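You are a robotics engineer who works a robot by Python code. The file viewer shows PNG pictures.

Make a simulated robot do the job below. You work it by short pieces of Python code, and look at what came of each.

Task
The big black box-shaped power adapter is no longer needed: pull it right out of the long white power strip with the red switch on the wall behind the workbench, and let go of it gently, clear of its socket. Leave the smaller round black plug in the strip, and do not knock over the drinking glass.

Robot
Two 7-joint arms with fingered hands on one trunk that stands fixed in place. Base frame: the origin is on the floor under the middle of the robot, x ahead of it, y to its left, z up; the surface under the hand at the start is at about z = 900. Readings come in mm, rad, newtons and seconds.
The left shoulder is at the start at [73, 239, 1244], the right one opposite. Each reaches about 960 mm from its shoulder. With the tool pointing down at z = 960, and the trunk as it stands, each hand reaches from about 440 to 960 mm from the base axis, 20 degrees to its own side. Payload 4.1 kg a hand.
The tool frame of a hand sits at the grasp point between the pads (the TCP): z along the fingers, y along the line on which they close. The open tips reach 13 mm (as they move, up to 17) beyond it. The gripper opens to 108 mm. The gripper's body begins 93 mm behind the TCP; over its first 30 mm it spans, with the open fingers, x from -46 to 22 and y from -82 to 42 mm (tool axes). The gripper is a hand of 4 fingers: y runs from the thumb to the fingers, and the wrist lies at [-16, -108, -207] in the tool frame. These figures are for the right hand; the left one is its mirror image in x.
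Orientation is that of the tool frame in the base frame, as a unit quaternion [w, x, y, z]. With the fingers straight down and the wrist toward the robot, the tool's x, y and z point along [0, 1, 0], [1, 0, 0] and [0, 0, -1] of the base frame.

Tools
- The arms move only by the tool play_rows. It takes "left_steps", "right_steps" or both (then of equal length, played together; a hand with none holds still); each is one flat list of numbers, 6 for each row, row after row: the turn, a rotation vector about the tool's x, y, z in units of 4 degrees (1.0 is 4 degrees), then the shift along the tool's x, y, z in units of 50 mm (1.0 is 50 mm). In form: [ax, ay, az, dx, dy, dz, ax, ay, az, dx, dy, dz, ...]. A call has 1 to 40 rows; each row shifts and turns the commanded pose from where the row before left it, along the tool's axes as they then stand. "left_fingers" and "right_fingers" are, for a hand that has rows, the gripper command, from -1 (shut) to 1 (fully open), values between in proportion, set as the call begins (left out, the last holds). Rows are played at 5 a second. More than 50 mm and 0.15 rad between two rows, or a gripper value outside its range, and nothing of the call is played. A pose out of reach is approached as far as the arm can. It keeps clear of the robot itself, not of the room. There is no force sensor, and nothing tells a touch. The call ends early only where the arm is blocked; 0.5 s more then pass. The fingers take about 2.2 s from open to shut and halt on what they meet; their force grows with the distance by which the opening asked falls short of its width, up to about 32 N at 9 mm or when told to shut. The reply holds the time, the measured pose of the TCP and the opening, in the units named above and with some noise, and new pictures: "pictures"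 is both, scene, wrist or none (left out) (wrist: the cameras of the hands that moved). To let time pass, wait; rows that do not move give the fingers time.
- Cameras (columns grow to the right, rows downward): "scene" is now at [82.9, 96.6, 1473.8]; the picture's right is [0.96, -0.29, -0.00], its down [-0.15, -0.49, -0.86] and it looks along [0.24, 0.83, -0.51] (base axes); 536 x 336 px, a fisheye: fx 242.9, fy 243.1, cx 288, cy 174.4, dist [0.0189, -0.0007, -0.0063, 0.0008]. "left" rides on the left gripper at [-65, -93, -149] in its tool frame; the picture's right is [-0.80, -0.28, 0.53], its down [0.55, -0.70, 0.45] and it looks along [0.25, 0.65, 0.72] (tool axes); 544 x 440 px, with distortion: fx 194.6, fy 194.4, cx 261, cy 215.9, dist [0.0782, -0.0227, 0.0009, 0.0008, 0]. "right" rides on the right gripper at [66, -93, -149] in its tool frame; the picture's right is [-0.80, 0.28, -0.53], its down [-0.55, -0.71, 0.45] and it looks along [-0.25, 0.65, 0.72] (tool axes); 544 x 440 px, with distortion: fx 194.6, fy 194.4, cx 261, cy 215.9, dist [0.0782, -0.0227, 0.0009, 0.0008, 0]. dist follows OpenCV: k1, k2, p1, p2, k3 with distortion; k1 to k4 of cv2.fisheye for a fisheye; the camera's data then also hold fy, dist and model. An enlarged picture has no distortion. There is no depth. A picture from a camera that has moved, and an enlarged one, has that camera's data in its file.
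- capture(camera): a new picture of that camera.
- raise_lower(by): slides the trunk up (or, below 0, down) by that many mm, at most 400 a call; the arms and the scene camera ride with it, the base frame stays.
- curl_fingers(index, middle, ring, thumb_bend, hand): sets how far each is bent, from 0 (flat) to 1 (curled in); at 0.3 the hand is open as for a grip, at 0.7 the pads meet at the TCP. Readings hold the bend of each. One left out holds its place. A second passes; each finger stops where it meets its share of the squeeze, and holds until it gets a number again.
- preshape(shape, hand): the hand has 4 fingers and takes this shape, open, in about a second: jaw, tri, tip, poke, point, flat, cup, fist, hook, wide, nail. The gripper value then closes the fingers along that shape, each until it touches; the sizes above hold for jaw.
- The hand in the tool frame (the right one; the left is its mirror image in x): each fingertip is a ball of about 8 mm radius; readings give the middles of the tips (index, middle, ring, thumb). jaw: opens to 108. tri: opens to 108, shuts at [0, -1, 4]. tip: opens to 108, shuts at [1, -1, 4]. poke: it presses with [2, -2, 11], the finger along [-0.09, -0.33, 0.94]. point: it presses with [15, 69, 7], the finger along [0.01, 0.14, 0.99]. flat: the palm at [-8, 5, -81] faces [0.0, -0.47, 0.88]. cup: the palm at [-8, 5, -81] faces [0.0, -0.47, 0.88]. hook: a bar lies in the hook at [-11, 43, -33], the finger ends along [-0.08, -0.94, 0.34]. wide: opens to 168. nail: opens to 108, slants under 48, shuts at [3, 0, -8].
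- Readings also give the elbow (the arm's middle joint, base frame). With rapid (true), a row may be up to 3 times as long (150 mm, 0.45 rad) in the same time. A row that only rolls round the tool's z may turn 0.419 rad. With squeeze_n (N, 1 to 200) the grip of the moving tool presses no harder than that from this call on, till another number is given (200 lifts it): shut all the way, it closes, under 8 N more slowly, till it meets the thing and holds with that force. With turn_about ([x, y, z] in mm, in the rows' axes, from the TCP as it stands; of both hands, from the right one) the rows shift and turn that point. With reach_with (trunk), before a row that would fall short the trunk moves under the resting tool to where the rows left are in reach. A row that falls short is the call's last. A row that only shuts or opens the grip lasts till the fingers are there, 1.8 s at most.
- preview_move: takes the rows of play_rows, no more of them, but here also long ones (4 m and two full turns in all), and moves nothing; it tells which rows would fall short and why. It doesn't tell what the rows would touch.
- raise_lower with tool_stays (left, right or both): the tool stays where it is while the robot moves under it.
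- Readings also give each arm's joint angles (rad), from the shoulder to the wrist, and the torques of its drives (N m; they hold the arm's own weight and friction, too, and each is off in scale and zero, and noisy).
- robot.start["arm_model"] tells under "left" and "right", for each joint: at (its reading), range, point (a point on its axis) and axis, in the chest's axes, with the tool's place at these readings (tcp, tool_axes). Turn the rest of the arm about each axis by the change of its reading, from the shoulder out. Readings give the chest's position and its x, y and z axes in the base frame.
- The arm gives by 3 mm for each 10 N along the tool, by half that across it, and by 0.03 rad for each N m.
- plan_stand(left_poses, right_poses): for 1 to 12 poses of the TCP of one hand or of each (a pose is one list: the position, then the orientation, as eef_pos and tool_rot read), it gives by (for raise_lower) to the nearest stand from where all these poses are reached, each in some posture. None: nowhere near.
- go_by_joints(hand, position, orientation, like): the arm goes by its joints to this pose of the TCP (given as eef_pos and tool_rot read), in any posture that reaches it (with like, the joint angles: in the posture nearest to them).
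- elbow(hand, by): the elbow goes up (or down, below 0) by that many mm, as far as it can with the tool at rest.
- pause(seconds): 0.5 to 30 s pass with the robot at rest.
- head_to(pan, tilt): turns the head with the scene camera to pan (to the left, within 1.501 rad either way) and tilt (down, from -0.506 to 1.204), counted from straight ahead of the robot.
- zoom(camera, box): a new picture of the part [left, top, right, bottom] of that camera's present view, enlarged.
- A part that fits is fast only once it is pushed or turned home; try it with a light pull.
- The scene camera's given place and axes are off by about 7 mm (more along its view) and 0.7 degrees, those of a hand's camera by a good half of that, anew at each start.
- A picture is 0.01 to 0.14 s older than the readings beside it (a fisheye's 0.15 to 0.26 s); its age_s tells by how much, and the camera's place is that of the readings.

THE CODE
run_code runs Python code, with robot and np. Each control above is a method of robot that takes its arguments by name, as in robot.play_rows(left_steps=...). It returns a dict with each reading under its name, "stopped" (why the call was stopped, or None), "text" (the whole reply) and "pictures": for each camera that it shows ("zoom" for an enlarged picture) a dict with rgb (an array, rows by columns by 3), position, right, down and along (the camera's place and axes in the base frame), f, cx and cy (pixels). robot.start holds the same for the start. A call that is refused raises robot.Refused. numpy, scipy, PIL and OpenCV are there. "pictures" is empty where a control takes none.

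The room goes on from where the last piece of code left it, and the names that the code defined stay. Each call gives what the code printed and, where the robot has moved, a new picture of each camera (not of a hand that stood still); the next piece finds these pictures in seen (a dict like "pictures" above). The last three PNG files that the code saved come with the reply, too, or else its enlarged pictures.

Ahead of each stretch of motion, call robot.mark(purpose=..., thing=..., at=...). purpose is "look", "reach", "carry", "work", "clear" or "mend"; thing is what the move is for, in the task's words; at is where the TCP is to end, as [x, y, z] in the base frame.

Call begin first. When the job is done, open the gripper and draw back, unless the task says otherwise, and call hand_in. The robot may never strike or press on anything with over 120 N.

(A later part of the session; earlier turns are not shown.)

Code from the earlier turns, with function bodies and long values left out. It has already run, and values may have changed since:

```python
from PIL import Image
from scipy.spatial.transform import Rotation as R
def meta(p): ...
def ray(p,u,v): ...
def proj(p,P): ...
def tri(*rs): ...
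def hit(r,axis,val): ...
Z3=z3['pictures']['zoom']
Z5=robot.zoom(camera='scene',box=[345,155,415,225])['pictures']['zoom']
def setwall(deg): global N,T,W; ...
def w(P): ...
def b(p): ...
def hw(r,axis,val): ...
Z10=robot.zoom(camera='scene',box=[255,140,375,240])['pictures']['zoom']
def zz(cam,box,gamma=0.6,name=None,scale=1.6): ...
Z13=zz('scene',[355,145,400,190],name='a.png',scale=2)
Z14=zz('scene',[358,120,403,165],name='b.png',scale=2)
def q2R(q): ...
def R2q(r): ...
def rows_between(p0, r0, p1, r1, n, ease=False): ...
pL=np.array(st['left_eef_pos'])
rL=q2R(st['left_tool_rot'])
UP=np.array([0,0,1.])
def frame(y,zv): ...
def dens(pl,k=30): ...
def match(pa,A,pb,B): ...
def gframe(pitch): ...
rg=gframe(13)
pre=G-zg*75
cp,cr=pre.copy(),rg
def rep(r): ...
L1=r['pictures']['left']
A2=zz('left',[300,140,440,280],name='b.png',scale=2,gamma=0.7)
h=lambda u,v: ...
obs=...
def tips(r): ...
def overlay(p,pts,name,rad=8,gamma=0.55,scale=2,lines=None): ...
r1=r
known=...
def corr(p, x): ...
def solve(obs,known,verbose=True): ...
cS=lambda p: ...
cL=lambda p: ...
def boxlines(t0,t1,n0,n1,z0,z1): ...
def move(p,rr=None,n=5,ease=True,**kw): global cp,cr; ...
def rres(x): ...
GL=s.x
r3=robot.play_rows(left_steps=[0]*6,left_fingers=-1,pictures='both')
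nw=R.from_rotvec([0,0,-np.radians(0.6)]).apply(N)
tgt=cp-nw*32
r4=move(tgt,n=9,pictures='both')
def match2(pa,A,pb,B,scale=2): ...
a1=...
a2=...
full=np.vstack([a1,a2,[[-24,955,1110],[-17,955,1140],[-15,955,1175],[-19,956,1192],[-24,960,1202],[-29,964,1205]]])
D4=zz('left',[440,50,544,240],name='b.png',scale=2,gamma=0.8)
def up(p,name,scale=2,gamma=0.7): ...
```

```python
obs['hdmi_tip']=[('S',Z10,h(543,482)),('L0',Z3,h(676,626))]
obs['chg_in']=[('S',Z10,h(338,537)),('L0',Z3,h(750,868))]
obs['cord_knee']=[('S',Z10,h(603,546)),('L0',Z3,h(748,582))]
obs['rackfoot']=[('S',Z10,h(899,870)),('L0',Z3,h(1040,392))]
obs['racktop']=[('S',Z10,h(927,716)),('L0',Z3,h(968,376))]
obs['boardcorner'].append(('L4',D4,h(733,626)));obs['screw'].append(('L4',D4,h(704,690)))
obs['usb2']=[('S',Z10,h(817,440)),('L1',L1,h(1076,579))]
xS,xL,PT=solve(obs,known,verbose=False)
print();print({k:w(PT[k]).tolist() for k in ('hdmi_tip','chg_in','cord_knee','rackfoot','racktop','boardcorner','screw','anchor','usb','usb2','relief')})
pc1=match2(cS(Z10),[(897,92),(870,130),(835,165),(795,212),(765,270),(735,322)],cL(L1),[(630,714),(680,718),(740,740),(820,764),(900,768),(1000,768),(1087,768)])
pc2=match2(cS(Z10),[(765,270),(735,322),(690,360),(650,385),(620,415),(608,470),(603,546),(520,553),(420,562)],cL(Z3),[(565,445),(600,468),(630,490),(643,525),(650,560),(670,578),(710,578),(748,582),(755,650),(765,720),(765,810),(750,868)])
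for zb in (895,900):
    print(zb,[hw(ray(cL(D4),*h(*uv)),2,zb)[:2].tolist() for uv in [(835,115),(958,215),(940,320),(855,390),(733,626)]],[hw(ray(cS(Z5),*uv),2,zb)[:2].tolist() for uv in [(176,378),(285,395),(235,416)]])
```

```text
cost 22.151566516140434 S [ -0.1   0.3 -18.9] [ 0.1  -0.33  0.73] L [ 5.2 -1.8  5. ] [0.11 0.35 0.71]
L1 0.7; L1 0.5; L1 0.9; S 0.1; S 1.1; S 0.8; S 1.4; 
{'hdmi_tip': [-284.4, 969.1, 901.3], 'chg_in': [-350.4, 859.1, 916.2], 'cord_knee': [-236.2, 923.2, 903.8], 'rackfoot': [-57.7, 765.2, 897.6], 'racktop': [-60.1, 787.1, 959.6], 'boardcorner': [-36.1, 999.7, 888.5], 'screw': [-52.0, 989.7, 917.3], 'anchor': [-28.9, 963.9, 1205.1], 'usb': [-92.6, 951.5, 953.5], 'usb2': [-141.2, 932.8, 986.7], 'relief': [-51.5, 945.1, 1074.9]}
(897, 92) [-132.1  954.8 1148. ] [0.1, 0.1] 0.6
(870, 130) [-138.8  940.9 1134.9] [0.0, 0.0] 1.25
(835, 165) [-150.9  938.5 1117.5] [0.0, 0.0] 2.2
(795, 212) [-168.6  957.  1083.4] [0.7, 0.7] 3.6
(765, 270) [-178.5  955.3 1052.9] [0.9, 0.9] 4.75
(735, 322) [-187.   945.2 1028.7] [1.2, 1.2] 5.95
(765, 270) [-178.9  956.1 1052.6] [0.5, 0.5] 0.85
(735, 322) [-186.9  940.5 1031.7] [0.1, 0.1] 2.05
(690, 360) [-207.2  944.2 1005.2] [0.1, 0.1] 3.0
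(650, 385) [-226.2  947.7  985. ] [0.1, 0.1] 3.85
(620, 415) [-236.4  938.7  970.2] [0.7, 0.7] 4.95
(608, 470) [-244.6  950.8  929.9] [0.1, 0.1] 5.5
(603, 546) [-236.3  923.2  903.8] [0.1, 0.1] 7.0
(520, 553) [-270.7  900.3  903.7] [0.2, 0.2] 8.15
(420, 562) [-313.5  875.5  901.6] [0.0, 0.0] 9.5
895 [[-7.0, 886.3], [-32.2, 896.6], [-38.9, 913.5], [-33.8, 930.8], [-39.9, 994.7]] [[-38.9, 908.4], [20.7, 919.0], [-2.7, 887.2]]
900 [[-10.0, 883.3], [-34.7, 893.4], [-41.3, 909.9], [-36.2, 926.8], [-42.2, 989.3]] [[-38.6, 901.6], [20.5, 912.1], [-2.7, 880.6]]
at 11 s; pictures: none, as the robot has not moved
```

```python
ZB=899.
ANC=np.array([-29,961,1205.])
# everything in wall coordinates; adapter axes: columns s(=tool y side), a, f
Wr=R.from_matrix(W)
hp=W@np.array(r3['left_eef_pos']);hr=Wr*q2R(r3['left_tool_rot'])
def aframe(a,f):
    a=np.array(a,float);f=np.array(f,float);return R.from_matrix(np.stack([a,np.cross(f,a),f],1))  # x=a,y=s,z=f
Ra0=R.from_rotvec([0,0,-np.radians(0.6)])*aframe([0,0,-1],[0,-1,0]);c0=np.array([-51.5,945.5,1142.])
H_r=Ra0.inv()*hr;H_p=Ra0.inv().apply(hp-c0);print('hand in adapter',H_p)
TIP=np.array([67.,0,0]);PINS=np.array([[-25,0,-36],[-39,7,-33],[-39,-7,-33]],float)
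hs=[]
for x in(-10,10,30): hs+=[(x,36,4,10),(x,52,-15,11),(x,57,-42,12),(x,35,-80,14)]
hs+=[(3,-36,4,11),(5,-48,-20,13),(5,-52,-55,18),(5,-45,-95,28),(12,0,-105,38),(12,-50,-135,42),(14,-80,-170,45),(16,-108,-207,58),(-65,-93,-149,32)]
hs=np.array(hs,float)
ab=np.array([[a,s,f,4] for a in np.linspace(-44,44,6) for s in(-21,0,21) for f in(-12,12)]+[[57,0,0,5],[66,0,0,3]]+[list(p)+[3] for p in PINS])
OB={'plugcord':(dens([(-118,940,1177),(-132,938,1150),(-151,940,1117),(-168,950,1085),(-179,950,1053),(-187,942,1030),(-207,944,1005),(-226,945,985),(-236,939,970),(-240,935,930),(-236,923,904),(-271,900,904),(-313,875,902)],8),5),
'usb':(dens([(-88,957,1200),(-92,951,953)],30),3),'usb2':(dens([(-140,955,1200),(-148,955,1100),(-143,945,950)],15),3),
'rack':(np.vstack([dens([(-88,480,962),(-100,775,962),(-90,787,962),(300,800,962)],40)]),4)}
def gdist(P):
    rad=np.hypot(P[:,0]-GL[0],P[:,1]-GL[1])-(30+12*np.clip((P[:,2]-ZB)/165,0,1));dz=P[:,2]-GL[2]
    return np.where(dz<0,rad,np.hypot(np.maximum(rad,0),dz))
def clear(c,Ra):
    Hh=c+Ra.apply(H_p)+(Ra*H_r).apply(hs[:,:3]);Ab=c+Ra.apply(ab[:,:3])
    out={}
    for nm,P,rad in(('h',Hh,hs[:,3]),('a',Ab,ab[:,3])):
        for k,(Q,rq) in OB.items():
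            out[nm+'_'+k]=(np.linalg.norm(P[:,None]-Q[None],axis=2).min(1)-rad-rq).min()
        out[nm+'_glass']=(gdist(P)-rad).min()
    out['lead']=np.linalg.norm(c+Ra.apply(TIP)-ANC)
    return {k:int(round(v)) for k,v in out.items()}
def final(phi,theta,Lc):
    ph,th=np.radians([phi,theta]);ah=np.array([np.cos(ph),np.sin(ph),0])
    Ra=aframe(ah*np.cos(th)+UP*np.sin(th),-ah*np.sin(th)+UP*np.cos(th))
    cz=ZB-Ra.apply(PINS)[:,2].min();tz=cz+Ra.apply(TIP)[2]
    hd=np.sqrt(max(Lc**2-(ANC[2]-tz)**2,0));tip=np.array([ANC[0],ANC[1],tz])-ah*hd
    return tip-Ra.apply(TIP),Ra,tip
for phi in(25,35,45):
    for th in(12,18):
        c,Ra,tip=final(phi,th,264);print(phi,th,tip.round(),c.round(),np.degrees((Ra0.inv()*Ra).magnitude()).round(),clear(c,Ra))
```

```text
hand in adapter [-12.3          0.10651848   5.86101646]
25 12 [-101.  927.  953.] [-161.  900.  939.] 141.0 {'h_plugcord': -5, 'h_usb': 77, 'h_usb2': 28, 'h_rack': 77, 'h_glass': 98, 'a_plugcord': 30, 'a_usb': 22, 'a_usb2': 7, 'a_rack': 103, 'a_glass': 58, 'lead': 264}
25 18 [-125.  916.  963.] [-183.  889.  942.] 143.0 {'h_plugcord': -3, 'h_usb': 101, 'h_usb2': 51, 'h_rack': 89, 'h_glass': 137, 'a_plugcord': 25, 'a_usb': 43, 'a_usb2': 18, 'a_rack': 103, 'a_glass': 80, 'lead': 264}
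35 12 [-94. 915. 953.] [-148.  878.  939.] 147.0 {'h_plugcord': 21, 'h_usb': 80, 'h_usb2': 38, 'h_rack': 46, 'h_glass': 90, 'a_plugcord': 59, 'a_usb': 32, 'a_usb2': 25, 'a_rack': 80, 'a_glass': 50, 'lead': 264}
35 18 [-116.  900.  963.] [-168.  864.  942.] 149.0 {'h_plugcord': 31, 'h_usb': 104, 'h_usb2': 60, 'h_rack': 55, 'h_glass': 129, 'a_plugcord': 59, 'a_usb': 51, 'a_usb2': 35, 'a_rack': 79, 'a_glass': 71, 'lead': 264}
45 12 [-85. 905. 953.] [-132.  858.  939.] 152.0 {'h_plugcord': 50, 'h_usb': 85, 'h_usb2': 53, 'h_rack': 16, 'h_glass': 83, 'a_plugcord': 91, 'a_usb': 42, 'a_usb2': 44, 'a_rack': 53, 'a_glass': 41, 'lead': 264}
45 18 [-104.  886.  963.] [-149.  841.  942.] 154.0 {'h_plugcord': 65, 'h_usb': 109, 'h_usb2': 76, 'h_rack': 20, 'h_glass': 120, 'a_plugcord': 90, 'a_usb': 61, 'a_usb2': 54, 'a_rack': 51, 'a_glass': 62, 'lead': 264}
at 11 s; pictures: none, as the robot has not moved
```

```python
from scipy.interpolate import CubicSpline, PchipInterpolator
def hand_from(c,Ra):  # -> base pose
    return W.T@(c+Ra.apply(H_p)),Wr.inv()*Ra*H_r
def adapter_from(p,rr):
    Ra=(Wr*rr)*H_r.inv();return W@np.array(p)-Ra.apply(H_p),Ra
cN,RaN=adapter_from(cp,cr)
cF,RaF,tipF=final(36,13,264)
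print(cN,cF,tipF)
hov=cF+np.array([0,0,30])
ss=[0,0.22,0.55,1]
cs=CubicSpline(ss,np.array([cN,[-85,880,1143],[-135,866,1090],hov]),bc_type='natural')
fr=PchipInterpolator([0,0.18,0.55,0.92,1],[0,0.04,0.52,0.98,1])
dR=(RaN.inv()*RaF).as_rotvec()
def build(poses,p0,r0):
    out=[];pp,rp=p0,r0
    for p,rr in poses:
        out+=list(np.degrees((rp.inv()*rr).as_rotvec())/4)+list(rp.inv().apply(p-pp)/50);pp,rp=p,rr
    return [float(x) for x in out]
n=32;poses=[]
for i in range(1,n+1):
    s=i/n;s=0.7*s+0.3*(3*s*s-2*s**3)
    c=cs(s);Ra=RaN*R.from_rotvec(dR*float(fr(s)));poses.append(hand_from(c,Ra))
    if i%2==0: print(i,(c+Ra.apply(TIP)).round(),list(clear(c,Ra).values()),'wrist',w(poses[-1][0]+poses[-1][1].apply([16,-108,-207])))
rows=build(poses,cp,cr)
ra=np.array(rows).reshape(-1,6);print(np.radians(4)*np.linalg.norm(ra[:,:3],axis=1).max(),50*np.linalg.norm(ra[:,3:],axis=1).max())
pv=robot.preview_move(left_steps=build(poses+[hand_from(cF,RaF)],cp,cr));print(pv['text'],pv.keys())
```

```text
[ -51.39990547  915.40761936 1140.72117998] [-150.44085972  872.76805077  939.92730326] [-97.62596966 911.14031452 954.9990239 ]
2 [ -58.  907. 1076.] [29, 37, 55, 136, 71, 36, 22, 64, 158, 12, 143] wrist [-167.8  703.6 1217. ]
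4 [ -65.  897. 1077.] [33, 48, 58, 139, 73, 34, 23, 62, 152, 19, 147] wrist [-173.9  693.3 1218.6]
6 [ -71.  886. 1078.] [39, 60, 62, 141, 75, 29, 27, 59, 146, 27, 153] wrist [-179.9  682.4 1219.1]
8 [ -77.  876. 1076.] [47, 62, 68, 140, 76, 24, 33, 53, 139, 35, 161] wrist [-184.7  671.6 1217.5]
10 [ -80.  867. 1073.] [53, 56, 75, 135, 77, 24, 42, 47, 130, 37, 170] wrist [-184.3  660.8 1213.9]
12 [ -79.  860. 1069.] [38, 52, 65, 131, 77, 23, 56, 44, 123, 38, 177] wrist [-179.2  652.5 1210.4]
14 [ -77.  858. 1065.] [29, 56, 50, 132, 77, 29, 62, 46, 118, 39, 180] wrist [-172.3  649.2 1208.6]
16 [ -76.  860. 1061.] [27, 57, 44, 140, 78, 38, 62, 55, 111, 41, 182] wrist [-166.9  651.5 1207.8]
18 [ -77.  865. 1055.] [26, 55, 43, 125, 80, 44, 58, 57, 102, 39, 184] wrist [-164.9  657.5 1205.4]
20 [ -79.  873. 1050.] [24, 60, 41, 109, 85, 53, 53, 55, 95, 37, 185] wrist [-163.9  667.  1203.7]
22 [ -82.  883. 1044.] [25, 70, 36, 94, 94, 52, 49, 51, 92, 36, 187] wrist [-165.6  679.3 1201.7]
24 [ -86.  892. 1035.] [27, 78, 39, 81, 105, 50, 46, 45, 89, 38, 192] wrist [-170.2  692.  1197.1]
26 [ -92.  901. 1024.] [21, 82, 43, 70, 109, 53, 45, 39, 83, 43, 200] wrist [-175.9  702.6 1188.7]
28 [ -95.  906. 1011.] [19, 84, 44, 62, 108, 53, 41, 33, 78, 47, 212] wrist [-180.2  709.6 1177.2]
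30 [-97. 909. 998.] [22, 84, 43, 56, 107, 57, 38, 30, 76, 49, 224] wrist [-182.3  713.3 1164.1]
32 [-98. 911. 985.] [21, 84, 42, 50, 107, 63, 36, 28, 76, 51, 236] wrist [-183.1  715.5 1151.5]
0.14759244704266275 10.069045209920198
every row is in reach
left fingertips at the last pose, as now bent (base frame): [[485.0, 769.0, 943.0], [468.0, 772.0, 934.0], [451.0, 775.0, 931.0], [467.0, 712.0, 940.0]] dict_keys(['stopped', 'text', 'every row is in reach', 'left fingertips at the last pose, as now bent (base frame)', 'pictures'])
at 11 s; pictures: scene
```

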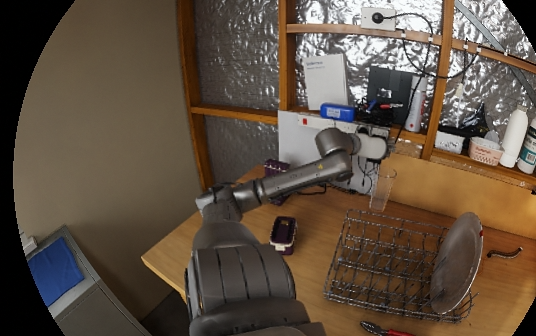

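```python
AM=robot.start['arm_model']['left']
ax=np.array(AM['axis']);ax/=np.linalg.norm(ax,axis=1)[:,None];pt=np.array(AM['point']);q0=np.array(AM['at'])
CP=np.array(robot.start['chest position']);CA=np.array(robot.start['chest axes']).T
def fk(q):
    Rm=np.eye(3);t=np.zeros(3);A=[];P=[]
    for i in range(7):
        A.append(Rm@ax[i]);P.append(Rm@pt[i]+t)
        Ri=R.from_rotvec(ax[i]*(q[i]-q0[i])).as_matrix();t=t+Rm@(pt[i]-Ri@pt[i]);Rm=Rm@Ri
    p=Rm@np.array(AM['tcp'])+t;Rt=Rm@np.array(AM['tool_axes']).T
    A=np.array(A)@CA.T;P=np.array(P)@CA.T+CP;p=CA@p+CP
    J=np.vstack([np.cross(A,p-P).T/1000,A.T])
    return p,R.from_matrix(CA@Rt),J,P
def track(q,poses):
    q=np.array(q,float);out=[]
    for p,rr in poses:
        for _ in range(6):
            pp,rp,J,P=fk(q);q=q+np.linalg.pinv(J)@np.concatenate([(p-pp)/1000,(rr*rp.inv()).as_rotvec()])
        out.append((q.copy(),fk(q)[3][3]))
    return out
d0=(rL.inv()*rg).as_rotvec()
t1=track(q0,[(pL+(pre-pL)*s,rL*R.from_rotvec(d0*s)) for s in np.linspace(0,1,30)])
print(t1[-1][0].round(2),w(t1[-1][1]),'real',r1['left_joint angles'],w(r1['left_elbow']))
cs=CubicSpline([0,0.22,0.55,1],np.array([cN,[-95,882,1143],[-150,866,1095],hov]),bc_type='natural')
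n=34;poses=[]
for i in range(1,n+1):
    s=i/n;s=0.7*s+0.3*(3*s*s-2*s**3)
    c=cs(s);Ra=RaN*R.from_rotvec(dR*float(fr(s)));poses.append(hand_from(c,Ra))
t2=track(r4['left_joint angles'],poses)
for i in range(1,n,2):
    c,Ra=adapter_from(*poses[i]);print(i+1,(c+Ra.apply(TIP)).round(),list(clear(c,Ra).values()),'elbow',w(t2[i][1]).round(),t2[i][0].round(1))
```

```text
[-0.25  1.13  0.43  2.05  0.61 -0.63 -0.81] [-381.   453.7 1094.5] real [-0.25, 1.124, 0.447, 2.07, 0.616, -0.649, -0.817] [-380.9  450.8 1090.3]
2 [ -60.  908. 1075.] [28, 36, 53, 136, 70, 34, 20, 62, 159, 13, 143] elbow [-377.  460. 1098.] [-0.2  1.1  0.4  2.   0.7 -0.6 -0.9]
4 [ -68.  899. 1077.] [29, 46, 54, 140, 73, 30, 20, 58, 154, 21, 148] elbow [-382.  452. 1094.] [-0.3  1.1  0.4  2.   0.7 -0.6 -0.8]
6 [ -77.  890. 1078.] [35, 58, 57, 143, 74, 23, 23, 53, 148, 30, 154] elbow [-386.  442. 1087.] [-0.3  1.1  0.5  2.   0.6 -0.6 -0.8]
8 [ -86.  881. 1077.] [42, 57, 62, 144, 76, 18, 31, 46, 142, 38, 161] elbow [-387.  433. 1075.] [-0.3  1.1  0.5  2.   0.6 -0.6 -0.8]
10 [ -91.  872. 1075.] [49, 53, 70, 141, 79, 19, 42, 41, 135, 43, 170] elbow [-374.  426. 1050.] [-0.3  1.   0.5  2.1  0.6 -0.7 -0.7]
12 [ -93.  864. 1072.] [36, 52, 62, 137, 83, 21, 58, 40, 128, 47, 177] elbow [-348.  424. 1017.] [-0.2  0.9  0.6  2.1  0.5 -0.8 -0.5]
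14 [ -92.  860. 1069.] [29, 58, 49, 137, 86, 29, 64, 44, 123, 51, 181] elbow [-312.  427.  987.] [-0.1  0.8  0.6  2.1  0.4 -1.  -0.4]
16 [ -91.  859. 1067.] [29, 62, 45, 142, 90, 39, 64, 55, 121, 54, 183] elbow [-274.  434.  966.] [ 0.   0.7  0.6  2.1  0.3 -1.1 -0.2]
18 [ -91.  862. 1063.] [29, 61, 46, 144, 93, 42, 62, 58, 113, 52, 184] elbow [-239.  442.  954.] [ 0.1  0.7  0.7  2.1  0.2 -1.2 -0. ]
20 [ -92.  868. 1058.] [27, 66, 45, 129, 97, 48, 60, 56, 106, 51, 185] elbow [-209.  448.  947.] [ 0.2  0.6  0.7  2.   0.1 -1.3  0.1]
22 [ -92.  876. 1053.] [24, 74, 41, 114, 102, 52, 57, 53, 100, 48, 186] elbow [-177.  458.  945.] [ 0.2  0.6  0.7  2.   0.1 -1.4  0.2]
24 [ -94.  885. 1046.] [28, 83, 42, 99, 108, 49, 54, 47, 96, 47, 188] elbow [-148.  467.  947.] [ 0.3  0.5  0.8  1.9 -0.  -1.5  0.4]
26 [ -97.  894. 1037.] [28, 87, 45, 85, 115, 48, 51, 41, 92, 48, 193] elbow [-124.  473.  950.] [ 0.4  0.5  0.8  1.9 -0.  -1.6  0.5]
28 [ -99.  901. 1025.] [21, 88, 47, 74, 115, 50, 47, 35, 86, 50, 202] elbow [-108.  476.  952.] [ 0.4  0.5  0.9  1.8 -0.1 -1.6  0.6]
30 [-100.  906. 1012.] [19, 88, 46, 65, 111, 51, 42, 31, 81, 51, 213] elbow [-98. 475. 951.] [ 0.4  0.4  0.9  1.8 -0.1 -1.6  0.6]
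32 [-99. 909. 998.] [22, 86, 44, 57, 109, 55, 38, 29, 77, 51, 225] elbow [-93. 471. 948.] [ 0.4  0.4  0.9  1.8 -0.1 -1.6  0.7]
34 [-98. 911. 985.] [21, 84, 42, 50, 107, 63, 36, 28, 76, 51, 236] elbow [-90. 466. 944.] [ 0.4  0.4  0.9  1.8 -0.1 -1.6  0.7]
at 11 s; pictures: none, as the robot has not moved
```

```python
def swivel(q,dz):
    q=np.array(q,float);p,rr,J,P=fk(q);z0=P[3][2]
    for _ in range(2000):
        _,_,J,P=fk(q)
        if (P[3][2]-z0)*np.sign(dz)>=abs(dz): break
        nv=np.linalg.svd(J)[2][-1]
        if (fk(q+1e-3*nv)[3][3][2]-P[3][2])*dz<0: nv=-nv
        q=q+0.01*nv;pp,rp,J,P=fk(q);q=q+np.linalg.pinv(J)@np.concatenate([(p-pp)/1000,(rr*rp.inv()).as_rotvec()])
    return q
rng=np.array(AM['range'])
CP0=CP.copy()
for tr in (0,100):
  for dz in(0,100,150,200,250,300):
    CP=CP0.copy();q=np.array(r4['left_joint angles'])
    for k in range(10):
        CP=CP0+[0,0,tr*(k+1)/10];q=track(q,[(cp,cr)])[-1][0]
    qs=swivel(q,dz) if dz else q
    t2=track(qs,poses+[hand_from(cF,RaF)])
    Q=np.array([x[0] for x in t2]);E=np.array([w(x[1]) for x in t2])
    print(tr,dz,'start',E[0].round(),'min z',E[:,2].min(),'end',E[-1].round(),Q[-1].round(2),'margin',np.minimum(Q-rng[:,0],rng[:,1]-Q).min(0).round(2),'step',abs(np.diff(Q,axis=0)).max().round(2))
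CP=CP0.copy()
```

```text
0 0 start [-373.  464. 1098.] min z 932.9 end [-90. 452. 933.] [ 0.4   0.37  0.94  1.74 -0.1  -1.5   0.67] margin [0.86 0.77 1.63 0.41 2.21 0.39 2.14] step 0.09
0 100 start [-404.  469. 1199.] min z 949.2 end [-247.  430.  949.] [ 0.04  0.64  0.57  1.79  0.2  -1.45  1.18] margin [0.57 1.05 1.98 0.46 2.61 0.45 1.82] step 0.09
0 150 start [-402.  475. 1248.] min z 1126.3 end [-399.  451. 1126.] [-0.35  1.24  0.14  1.83  0.5  -1.11  1.92] margin [0.3  1.01 2.07 0.52 2.23 0.85 1.08] step 0.08
0 200 start [-393.  480. 1296.] min z 1295.9 end [-322.  518. 1361.] [-1.24  2.01  0.26  1.74  0.33 -0.54  2.97] margin [-0.13  0.55  1.84  0.57  1.53  1.15  0.03] step 0.29
0 250 start [-374.  485. 1345.] min z 1329.0 end [-328.  516. 1355.] [-1.4   1.99  0.45  1.74  0.35 -0.56  2.92] margin [-0.25  0.58  1.76  0.58  1.44  1.17  0.08] step 0.23
0 300 start [-335.  495. 1406.] min z 1334.9 end [-346.  507. 1335.] [-3.03  1.98  2.15  1.73  0.35 -0.62  2.75] margin [-1.95  0.59  0.12  0.62  1.45  1.22  0.25] step 0.1
100 0 start [-356.  437. 1138.] min z 1001.5 end [ -39.  427. 1023.] [ 0.46  0.23  1.13  1.59 -0.18 -1.23  0.5 ] margin [0.87 0.63 1.43 0.49 2.33 0.65 2.06] step 0.08
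100 100 start [-392.  464. 1238.] min z 1066.6 end [-307.  404. 1067.] [-0.13  0.74  0.3   1.65  0.23 -1.13  1.49] margin [0.63 1.14 2.23 0.6  2.19 0.78 1.52] step 0.08
100 150 start [-394.  479. 1291.] min z 1173.9 end [-378.  442. 1174.] [-0.27  1.11 -0.04  1.67  0.33 -0.96  1.97] margin [0.46 1.07 2.4  0.64 1.33 0.99 1.03] step 0.1
100 200 start [-384.  494. 1344.] min z 1192.4 end [-383.  450. 1192.] [-0.27  1.17 -0.1   1.67  0.34 -0.93  2.05] margin [0.42 0.95 2.43 0.64 1.4  1.02 0.96] step 0.11
100 250 start [-362.  510. 1396.] min z 1303.2 end [-374.  501. 1303.] [-0.16  1.52 -0.59  1.67  0.3  -0.73  2.56] margin [0.72 0.57 1.97 0.66 1.49 1.11 0.39] step 0.09
100 300 start [-330.  526. 1440.] min z 1387.5 end [-312.  550. 1388.] [ 0.79  1.69 -1.89  1.64  0.06 -0.56  3.17] margin [ 1.94  0.61  0.67  0.63  1.53  1.12 -0.17] step 0.09
at 11 s; pictures: none, as the robot has not moved
```

```python
PF,RF=hand_from(cF,RaF)
robot.mark(purpose='carry',thing='big black box-shaped power adapter',at=[float(x) for x in PF])
r5=robot.elbow(hand='left',by=158);rep(r5)
t2=track(r5['left_joint angles'],poses+[hand_from(cF,RaF)])
Q=np.array([x[0] for x in t2]);E=np.array([w(x[1]) for x in t2])
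print(E[::4].round(),E[-1],Q[-1].round(2),'margin',np.minimum(Q-rng[:,0],rng[:,1]-Q).min(0).round(2))
print(robot.preview_move(left_steps=build(poses+[hand_from(cF,RaF)],cp,cr))['text'])
```

```text
t 13.0 tcp [ -50.7  907.3 1152.6] cmd [ -51.3  909.5 1153. ] rot err deg [ 0.23 -0.24 -0.  ] width 34.6 stopped None
tips [[-20.3, 909.7, 1142.5], [-21.0, 914.4, 1161.1], [-19.2, 913.4, 1178.9], [-79.7, 910.7, 1153.9]]
q [-0.525, 1.553, 0.241, 1.709, -0.552, -0.154, 0.705] tau [8.07, 17.92, 9.56, -1.07, 0.31, -0.56, 0.21] elbow [-400.2  472.2 1248.6]
[[-403.  474. 1244.]
 [-419.  456. 1247.]
 [-434.  436. 1246.]
 [-440.  427. 1241.]
 [-437.  430. 1225.]
 [-429.  438. 1202.]
 [-417.  447. 1171.]
 [-404.  450. 1139.]
 [-396.  450. 1118.]] [-390.   445.4 1098.3] [-0.31  1.16  0.19  1.83  0.48 -1.16  1.83] margin [0.34 1.02 2.08 0.51 2.31 0.78 1.17]
every row is in reach
left fingertips at the last pose, as now bent (base frame): [[485.0, 770.0, 943.0], [468.0, 772.0, 934.0], [451.0, 775.0, 931.0], [467.0, 712.0, 940.0]]
at 13 s; pictures: scene
```

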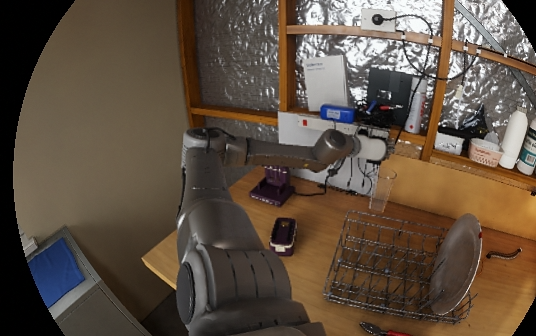

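```python
def play(ps,**kw):
    global cp,cr
    r=robot.play_rows(left_steps=build(ps,cp,cr),**kw)
    cp,cr=ps[-1];rep(r)
    c,Ra=adapter_from(r['left_eef_pos'],q2R(r['left_tool_rot']));print('centre',c.round(1),'tip',(c+Ra.apply(TIP)).round(1),'pins',(c+Ra.apply(PINS))[:,2].round(1),clear(c,Ra))
    return r
r6=play(poses[:24],pictures='both')
print('pred',w(t2[23][1]),t2[23][0].round(2))
E1=zz('scene',[320,110,420,230],name='a.png',scale=2)
E2=zz('left',[205,140,405,340],name='b.png',scale=2,gamma=0.6)
```

```text
t 18.3 tcp [-170.   861.8 1054.6] cmd [-169.6  861.9 1055.2] rot err deg [ 0.32  0.17 -0.28] width 34.7 stopped None
tips [[-168.1, 893.0, 1062.1], [-186.4, 888.6, 1058.3], [-203.8, 885.0, 1060.7], [-164.6, 836.2, 1041.6]]
q [-0.51, 1.325, 0.36, 1.995, 0.372, -1.138, 1.546] tau [6.25, 17.73, 8.45, 1.14, -1.75, 0.37, 0.22] elbow [-423.   442.  1178.6]
centre [-158.9  866.9 1048.5] tip [ -94.6  885.2 1045.4] pins [1015.9 1021.7 1016.9] {'h_plugcord': 28, 'h_usb': 83, 'h_usb2': 42, 'h_rack': 98, 'h_glass': 109, 'a_plugcord': 49, 'a_usb': 54, 'a_usb2': 47, 'a_rack': 96, 'a_glass': 47, 'lead': 188}
pred [-420.1  444.8 1179.2] [-0.51  1.34  0.35  1.98  0.38 -1.12  1.56]
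at 18 s; pictures: scene, left, a.png, b.png
```

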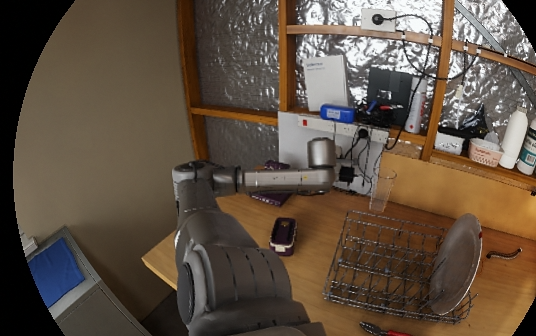

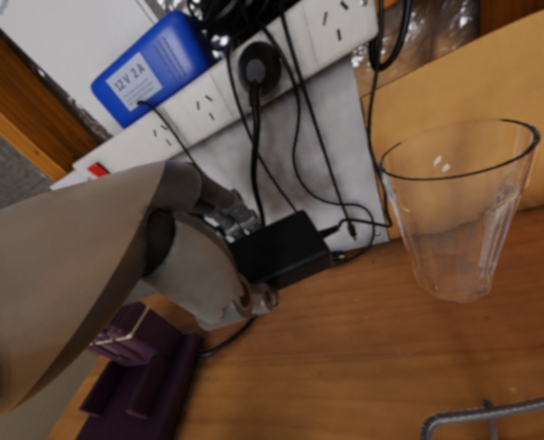

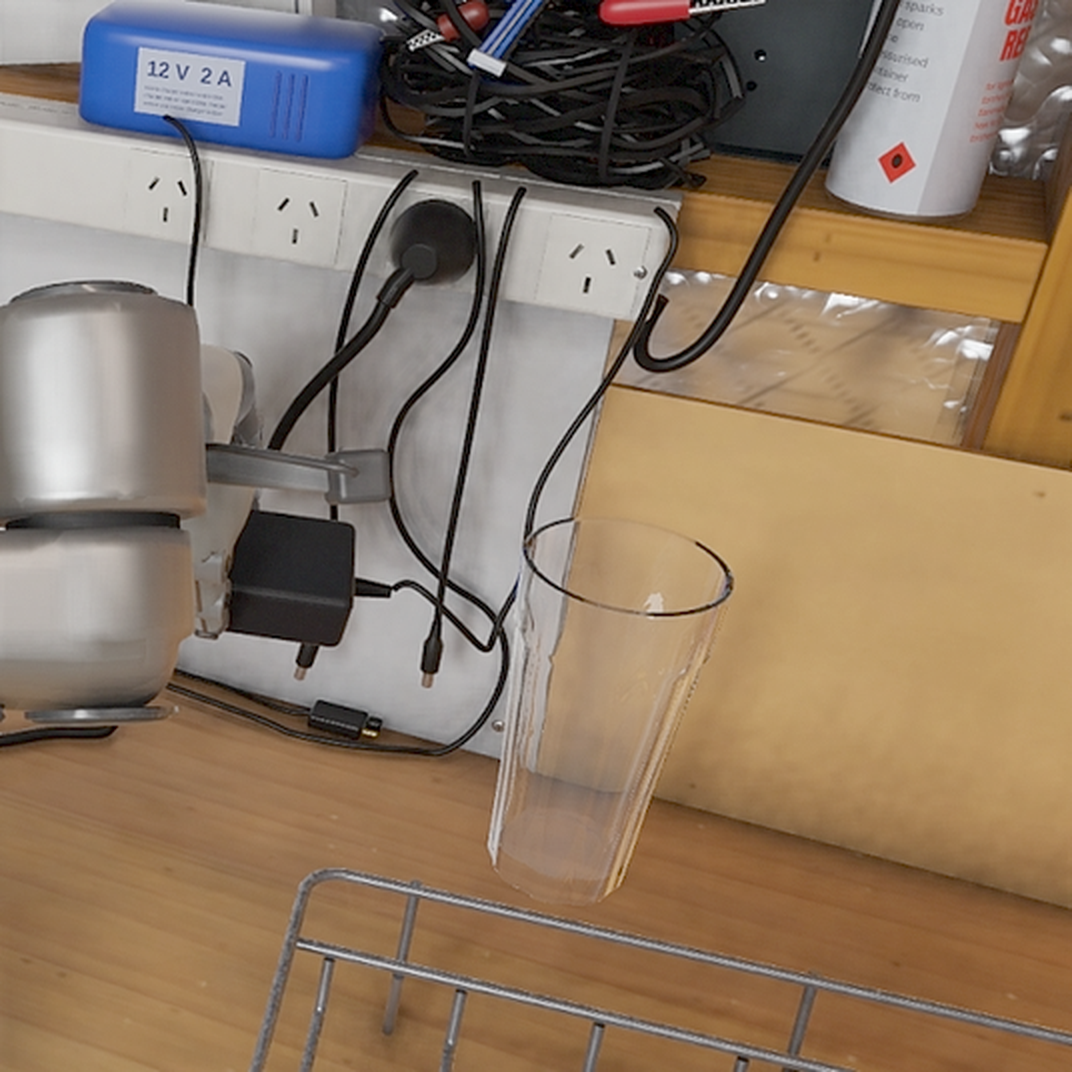

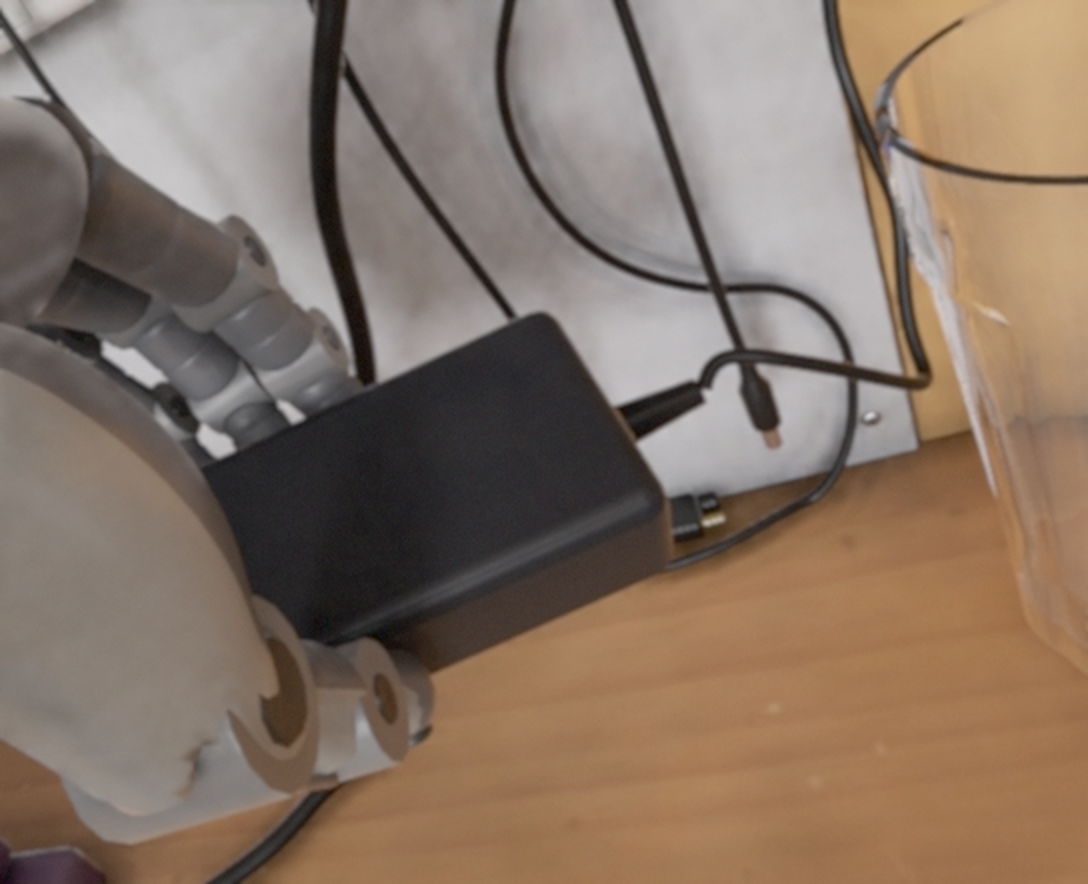

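```python
r7=play(poses[24:],pictures='both')
F1=zz('scene',[320,120,410,230],name='a.png',scale=2)
F2=zz('left',[205,90,425,330],name='b.png',scale=2,gamma=0.6)
```

```text
t 20.8 tcp [-160.9  864.1  972.6] cmd [-161.3  865.   972.9] rot err deg [0.09 0.03 0.25] width 34.6 stopped None
tips [[-170.3, 894.8, 972.3], [-183.4, 884.8, 964.8], [-199.0, 875.3, 960.6], [-144.4, 840.3, 969.1]]
q [-0.328, 1.171, 0.26, 1.874, 0.52, -1.213, 1.801] tau [6.51, 18.86, 8.46, 2.66, -1.83, 0.6, 0.19] elbow [-394.   443.1 1112.2]
centre [-150.1  871.8  969.6] tip [-97.1 909.9 984.7] pins [929.  928.7 928.7] {'h_plugcord': 22, 'h_usb': 84, 'h_usb2': 42, 'h_rack': 49, 'h_glass': 107, 'a_plugcord': 64, 'a_usb': 37, 'a_usb2': 29, 'a_rack': 75, 'a_glass': 50, 'lead': 236}
at 21 s; pictures: scene, left, a.png, b.png
```

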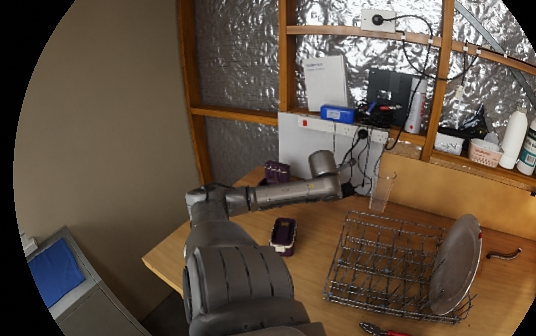

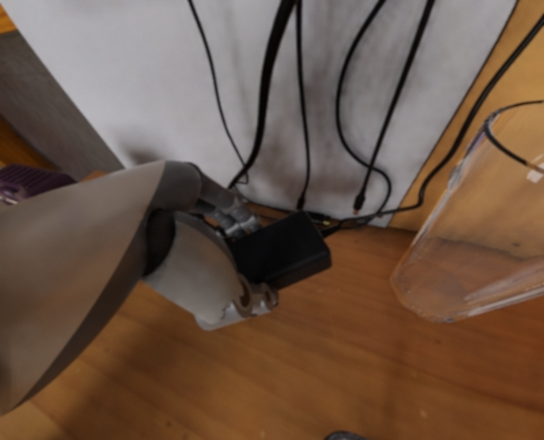

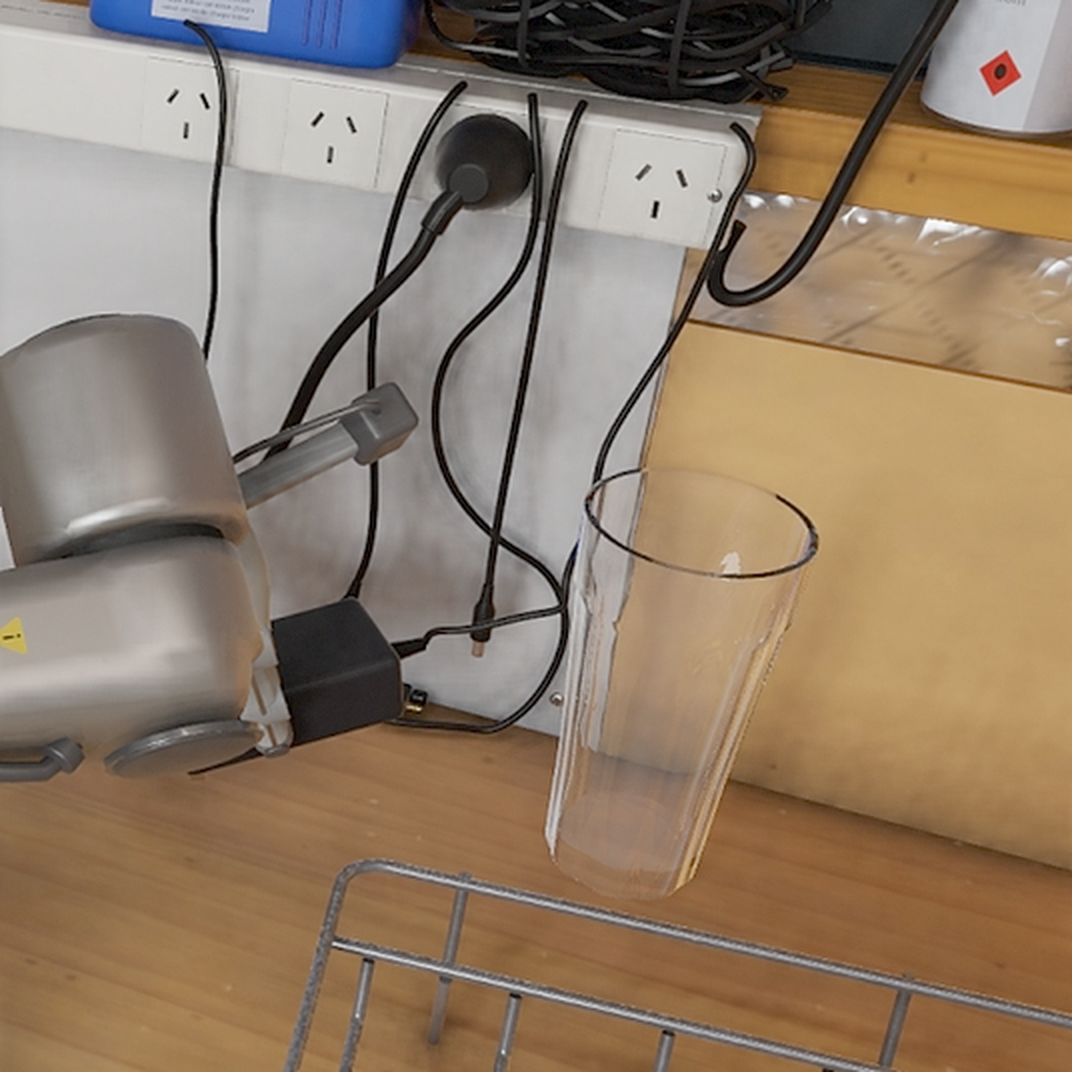

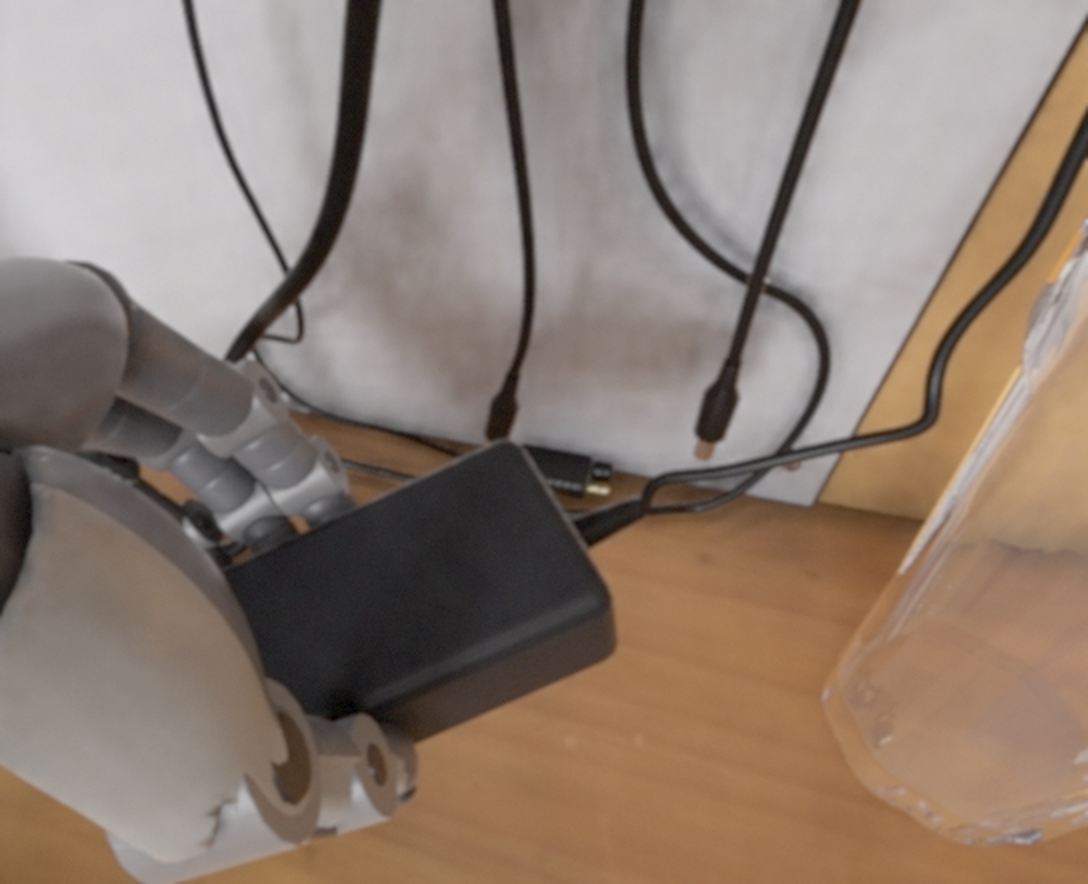

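```python
L7=r7['pictures']['left']
obs['screw']+= [('S',F1,h(556,699)),('L6',E2,h(870,417)),('S',E1,h(499,724))]
obs['boardcorner']+=[('L6',E2,h(918,448)),('L7',F2,h(812,504))]
obs['knot1']=[('L6',E2,h(851,541)),('L7',F2,h(706,558)),('L4',D4,h(989,610))]
obs['speck1']=[('L6',E2,h(774,708)),('L7',F2,h(571,741))]
obs['speck2']=[('L6',E2,h(880,748)),('L7',F2,h(639,739))]
obs['hdmi2']=[('L6',E2,h(722,518)),('L7',F2,h(608,488)),('S',E1,h(376,733))]
obs['tip6']=[('L6',E2,h(702,394)),('S',E1,h(391,592))]
obs['tip7']=[('L7',F2,h(644,508)),('S',F1,h(424,646))]
xS,xL,PT=solve(obs,known,verbose=False)
print();print({k:w(PT[k]).tolist() for k in ('knot1','speck1','speck2','hdmi2','tip6','tip7','boardcorner','screw','anchor','relief','cord_knee','rackfoot')})
F3=zz('left',[400,0,544,220],name='a.png',scale=2,gamma=0.7)
c1=match2(cS(F1),[(426,642),(438,631),(470,629),(510,619),(545,611),(562,605),(568,570),(582,535),(598,475)],cL(F2),[(644,505),(655,482),(690,475),(760,463),(850,441),(915,430),(933,410),(940,360),(970,315),(1020,260),(1060,190),(1087,130)])
```

```text
cost 31.019454105178802 S [  2.6  -1.6 -10.6] [-0.16  0.01  0.24] L [ 4.6 -0.7 10.4] [0.53 0.22 0.28]
L1 1.3; L1 1.3; L1 1.0; S 0.3; S 0.9; S 0.8; S 0.9; 
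{'knot1': [-66.9, 964.7, 893.2], 'speck1': [-105.0, 848.7, 991.1], 'speck2': [-83.8, 890.9, 896.9], 'hdmi2': [-103.5, 978.9, 904.5], 'tip6': [-95.9, 883.7, 1044.0], 'tip7': [-97.5, 911.7, 981.2], 'boardcorner': [-32.5, 996.9, 894.1], 'screw': [-46.5, 992.2, 918.4], 'anchor': [-26.0, 964.8, 1205.0], 'relief': [-47.3, 947.5, 1075.8], 'cord_knee': [-227.9, 923.4, 905.3], 'rackfoot': [-51.4, 767.8, 900.3]}
(426, 642) [-97.4 911.5 983.2] [0.0, 0.0] 0.05
(438, 631) [-94.1 916.9 986.5] [0.0, 0.0] 1.25
(470, 629) [-82.1 921.8 988. ] [0.1, 0.1] 2.45
(510, 619) [-67.2 923.3 996.4] [0.2, 0.2] 3.5
(545, 611) [ -54.4  924.7 1003.2] [0.0, 0.0] 4.55
(562, 605) [ -48.4  927.3 1006.3] [0.0, 0.0] 5.5
(568, 570) [ -49.3  933.3 1019.9] [0.1, 0.1] 7.25
(582, 535) [ -47.   934.7 1036.3] [0.1, 0.1] 8.7
(598, 475) [ -46.   940.6 1060.6] [1.0, 1.0] 10.95
at 21 s; pictures: a.png
```

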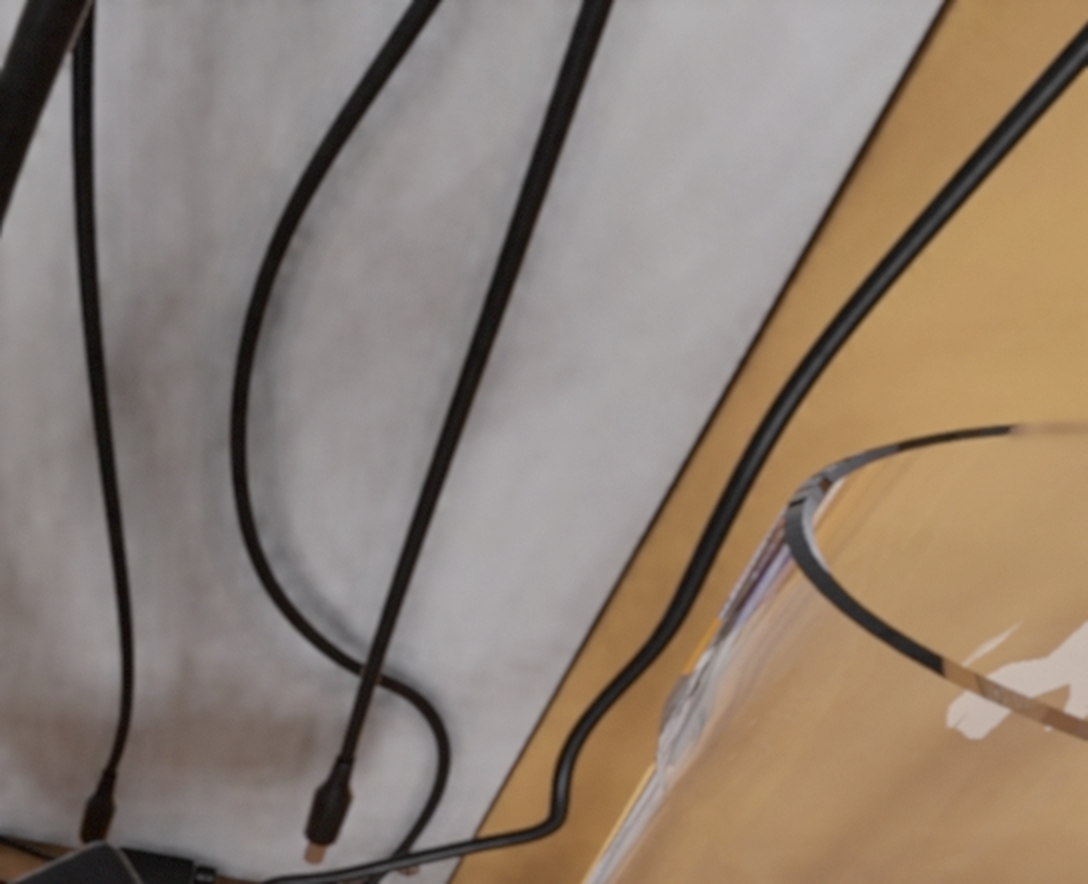

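```python
obs.pop('speck1')
xS,xL,PT=solve(obs,known,verbose=False)
print();print({k:w(PT[k]).tolist() for k in ('knot1','speck2','hdmi2','tip6','tip7','boardcorner','screw','anchor','relief','cord_knee','rackfoot','s2R','s2E','aTR','aBR','aBL')})
F4=zz('scene',[325,170,370,215],name='a.png',scale=2,gamma=0.6)
for uv in [(643,172),(682,178),(655,208)]:
    print('slit',hw(ray(cS(F1),*h(*uv)),1,964))
for uv in [(752,155),(738,190),(700,285),(660,360),(615,425)]:
    print('lead',hw(ray(cS(F1),*h(*uv)),1,955))
```

```text
cost 28.919986817128127 S [  2.7  -2.  -10.3] [-0.18  0.01  0.27] L [ 4.2 -1.  10.6] [0.47 0.3  0.29]
L1 1.5; L1 1.4; L1 1.2; S 0.2; S 0.9; S 0.9; S 0.8; 
{'knot1': [-66.9, 964.8, 893.1], 'speck2': [-83.8, 891.3, 896.2], 'hdmi2': [-103.5, 979.2, 904.3], 'tip6': [-96.0, 884.8, 1043.3], 'tip7': [-97.7, 912.2, 980.8], 'boardcorner': [-32.4, 997.0, 893.9], 'screw': [-46.4, 992.1, 918.4], 'anchor': [-25.9, 964.7, 1205.0], 'relief': [-47.3, 947.1, 1075.9], 'cord_knee': [-227.7, 922.5, 906.1], 'rackfoot': [-51.4, 767.2, 901.0], 's2R': [-167.8, 965.8, 1181.9], 's2E': [-174.8, 964.6, 1169.2], 'aTR': [-25.2, 929.5, 1189.2], 'aBR': [-23.5, 932.5, 1096.9], 'aBL': [-71.6, 933.9, 1096.6]}
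slit [ -54.1  964.  1181.8]
slit [ -39.8  964.  1181.7]
slit [ -47.1  964.  1168.2]
lead [ -17.2  955.  1197.8]
lead [ -19.2  955.  1183.6]
lead [ -24.8  955.  1143.7]
lead [ -33.   955.  1109.7]
lead [ -44.4  955.  1078.1]
at 21 s; pictures: a.png
```

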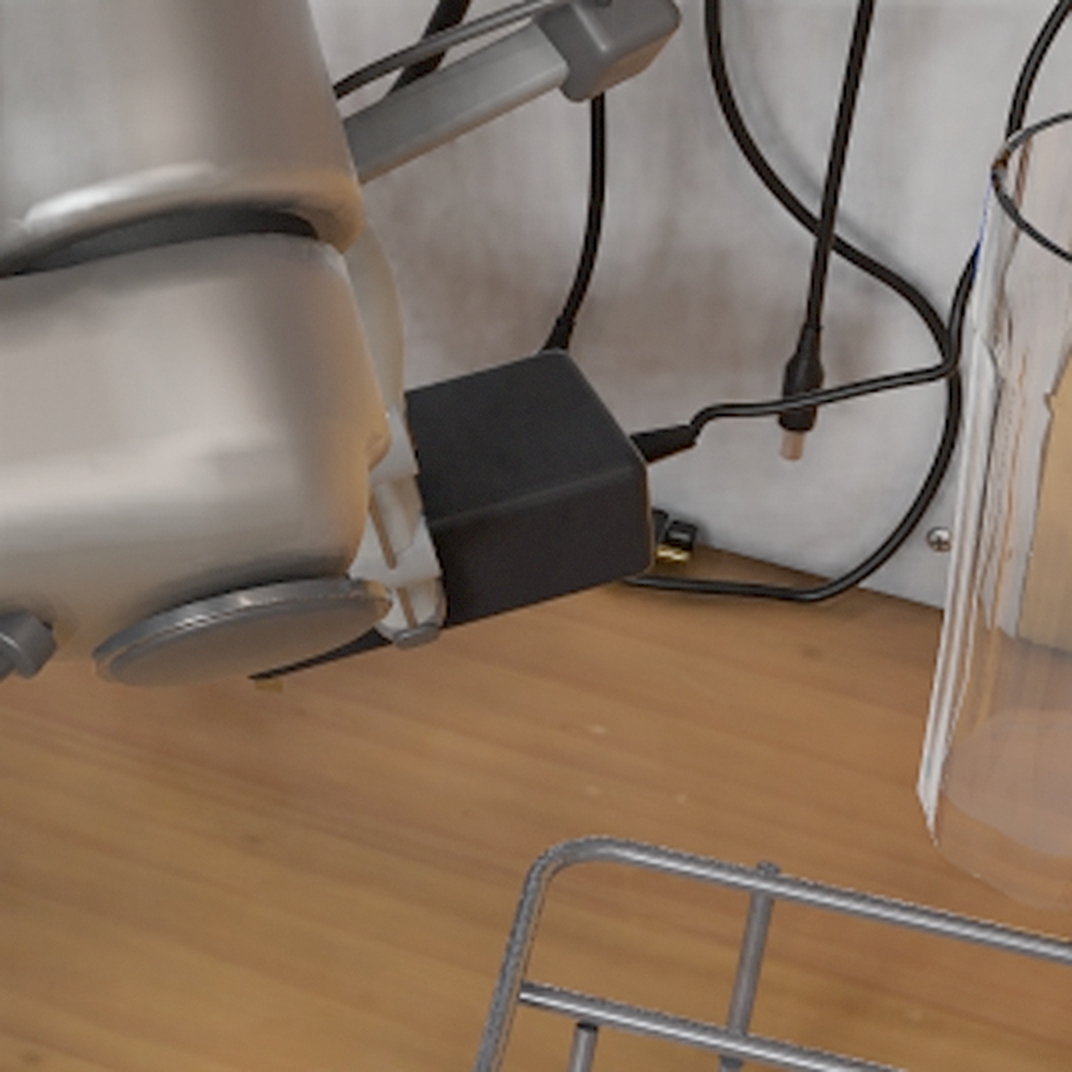

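```python
obs['speck2'].append(('S',F4,h(682,798)))
obs['speck3']=[('S',F4,h(592,791)),('L7',F2,h(571,741)),('L6',E2,h(815,782))]
obs['speck4']=[('S',F4,h(596,729)),('L6',E2,h(774,708))]
obs['knot1'].append(('S',F4,h(808,651)))
xS,xL,PT=solve(obs,known,verbose=False)
print();print({k:w(PT[k]).tolist() for k in ('knot1','speck2','speck3','speck4','tip7','boardcorner','anchor')})
c7,Ra7=adapter_from(r7['left_eef_pos'],q2R(r7['left_tool_rot']))
def alines(c,Ra):
    cs_=[W.T@(c+Ra.apply([a,s,f])) for a in(-47,47) for s in(-24,24) for f in(-16,16)]
    L=[(cs_[i],cs_[j]) for i in range(8) for j in range(i) if bin(i^j).count('1')==1]
    for p in PINS: L.append((W.T@(c+Ra.apply([p[0],p[1],-16])),W.T@(c+Ra.apply(p))))
    L.append((W.T@(c+Ra.apply([47,0,0])),W.T@(c+Ra.apply(TIP))))
    return L
overlay(cS(F4),tips(r7),'a.png',lines=alines(c7,Ra7),gamma=0.6)
overlay(cL(F2),tips(r7),'b.png',lines=alines(c7,Ra7),gamma=0.6)
o,d=ray(cS(F4),*h(268,689));o=Ra7.inv().apply(W@o-c7);d=Ra7.inv().apply(W@d)
for s_ in(-9,-7,0): print(o+d*(s_-o[1])/d[1])
```

```text
cost 29.758684629709705 S [  2.4  -1.9 -10.4] [-0.17  0.03  0.27] L [ 4.3 -1.  10.8] [0.49 0.28 0.29]
L1 1.5; L1 1.4; L1 1.2; S 0.2; S 0.9; S 0.8; S 0.9; 
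{'knot1': [-68.1, 960.7, 898.2], 'speck2': [-84.0, 890.5, 898.3], 'speck3': [-103.1, 884.2, 898.2], 'speck4': [-107.7, 906.2, 899.4], 'tip7': [-97.7, 912.4, 980.7], 'boardcorner': [-32.9, 995.9, 895.1], 'anchor': [-25.8, 964.7, 1205.0]}
[-40.82044527  -9.         -29.23570827]
[-40.38021353  -7.         -30.99504554]
[-3.88394024e+01 -1.13686838e-13 -3.71527260e+01]
at 21 s; pictures: a.png, b.png
```

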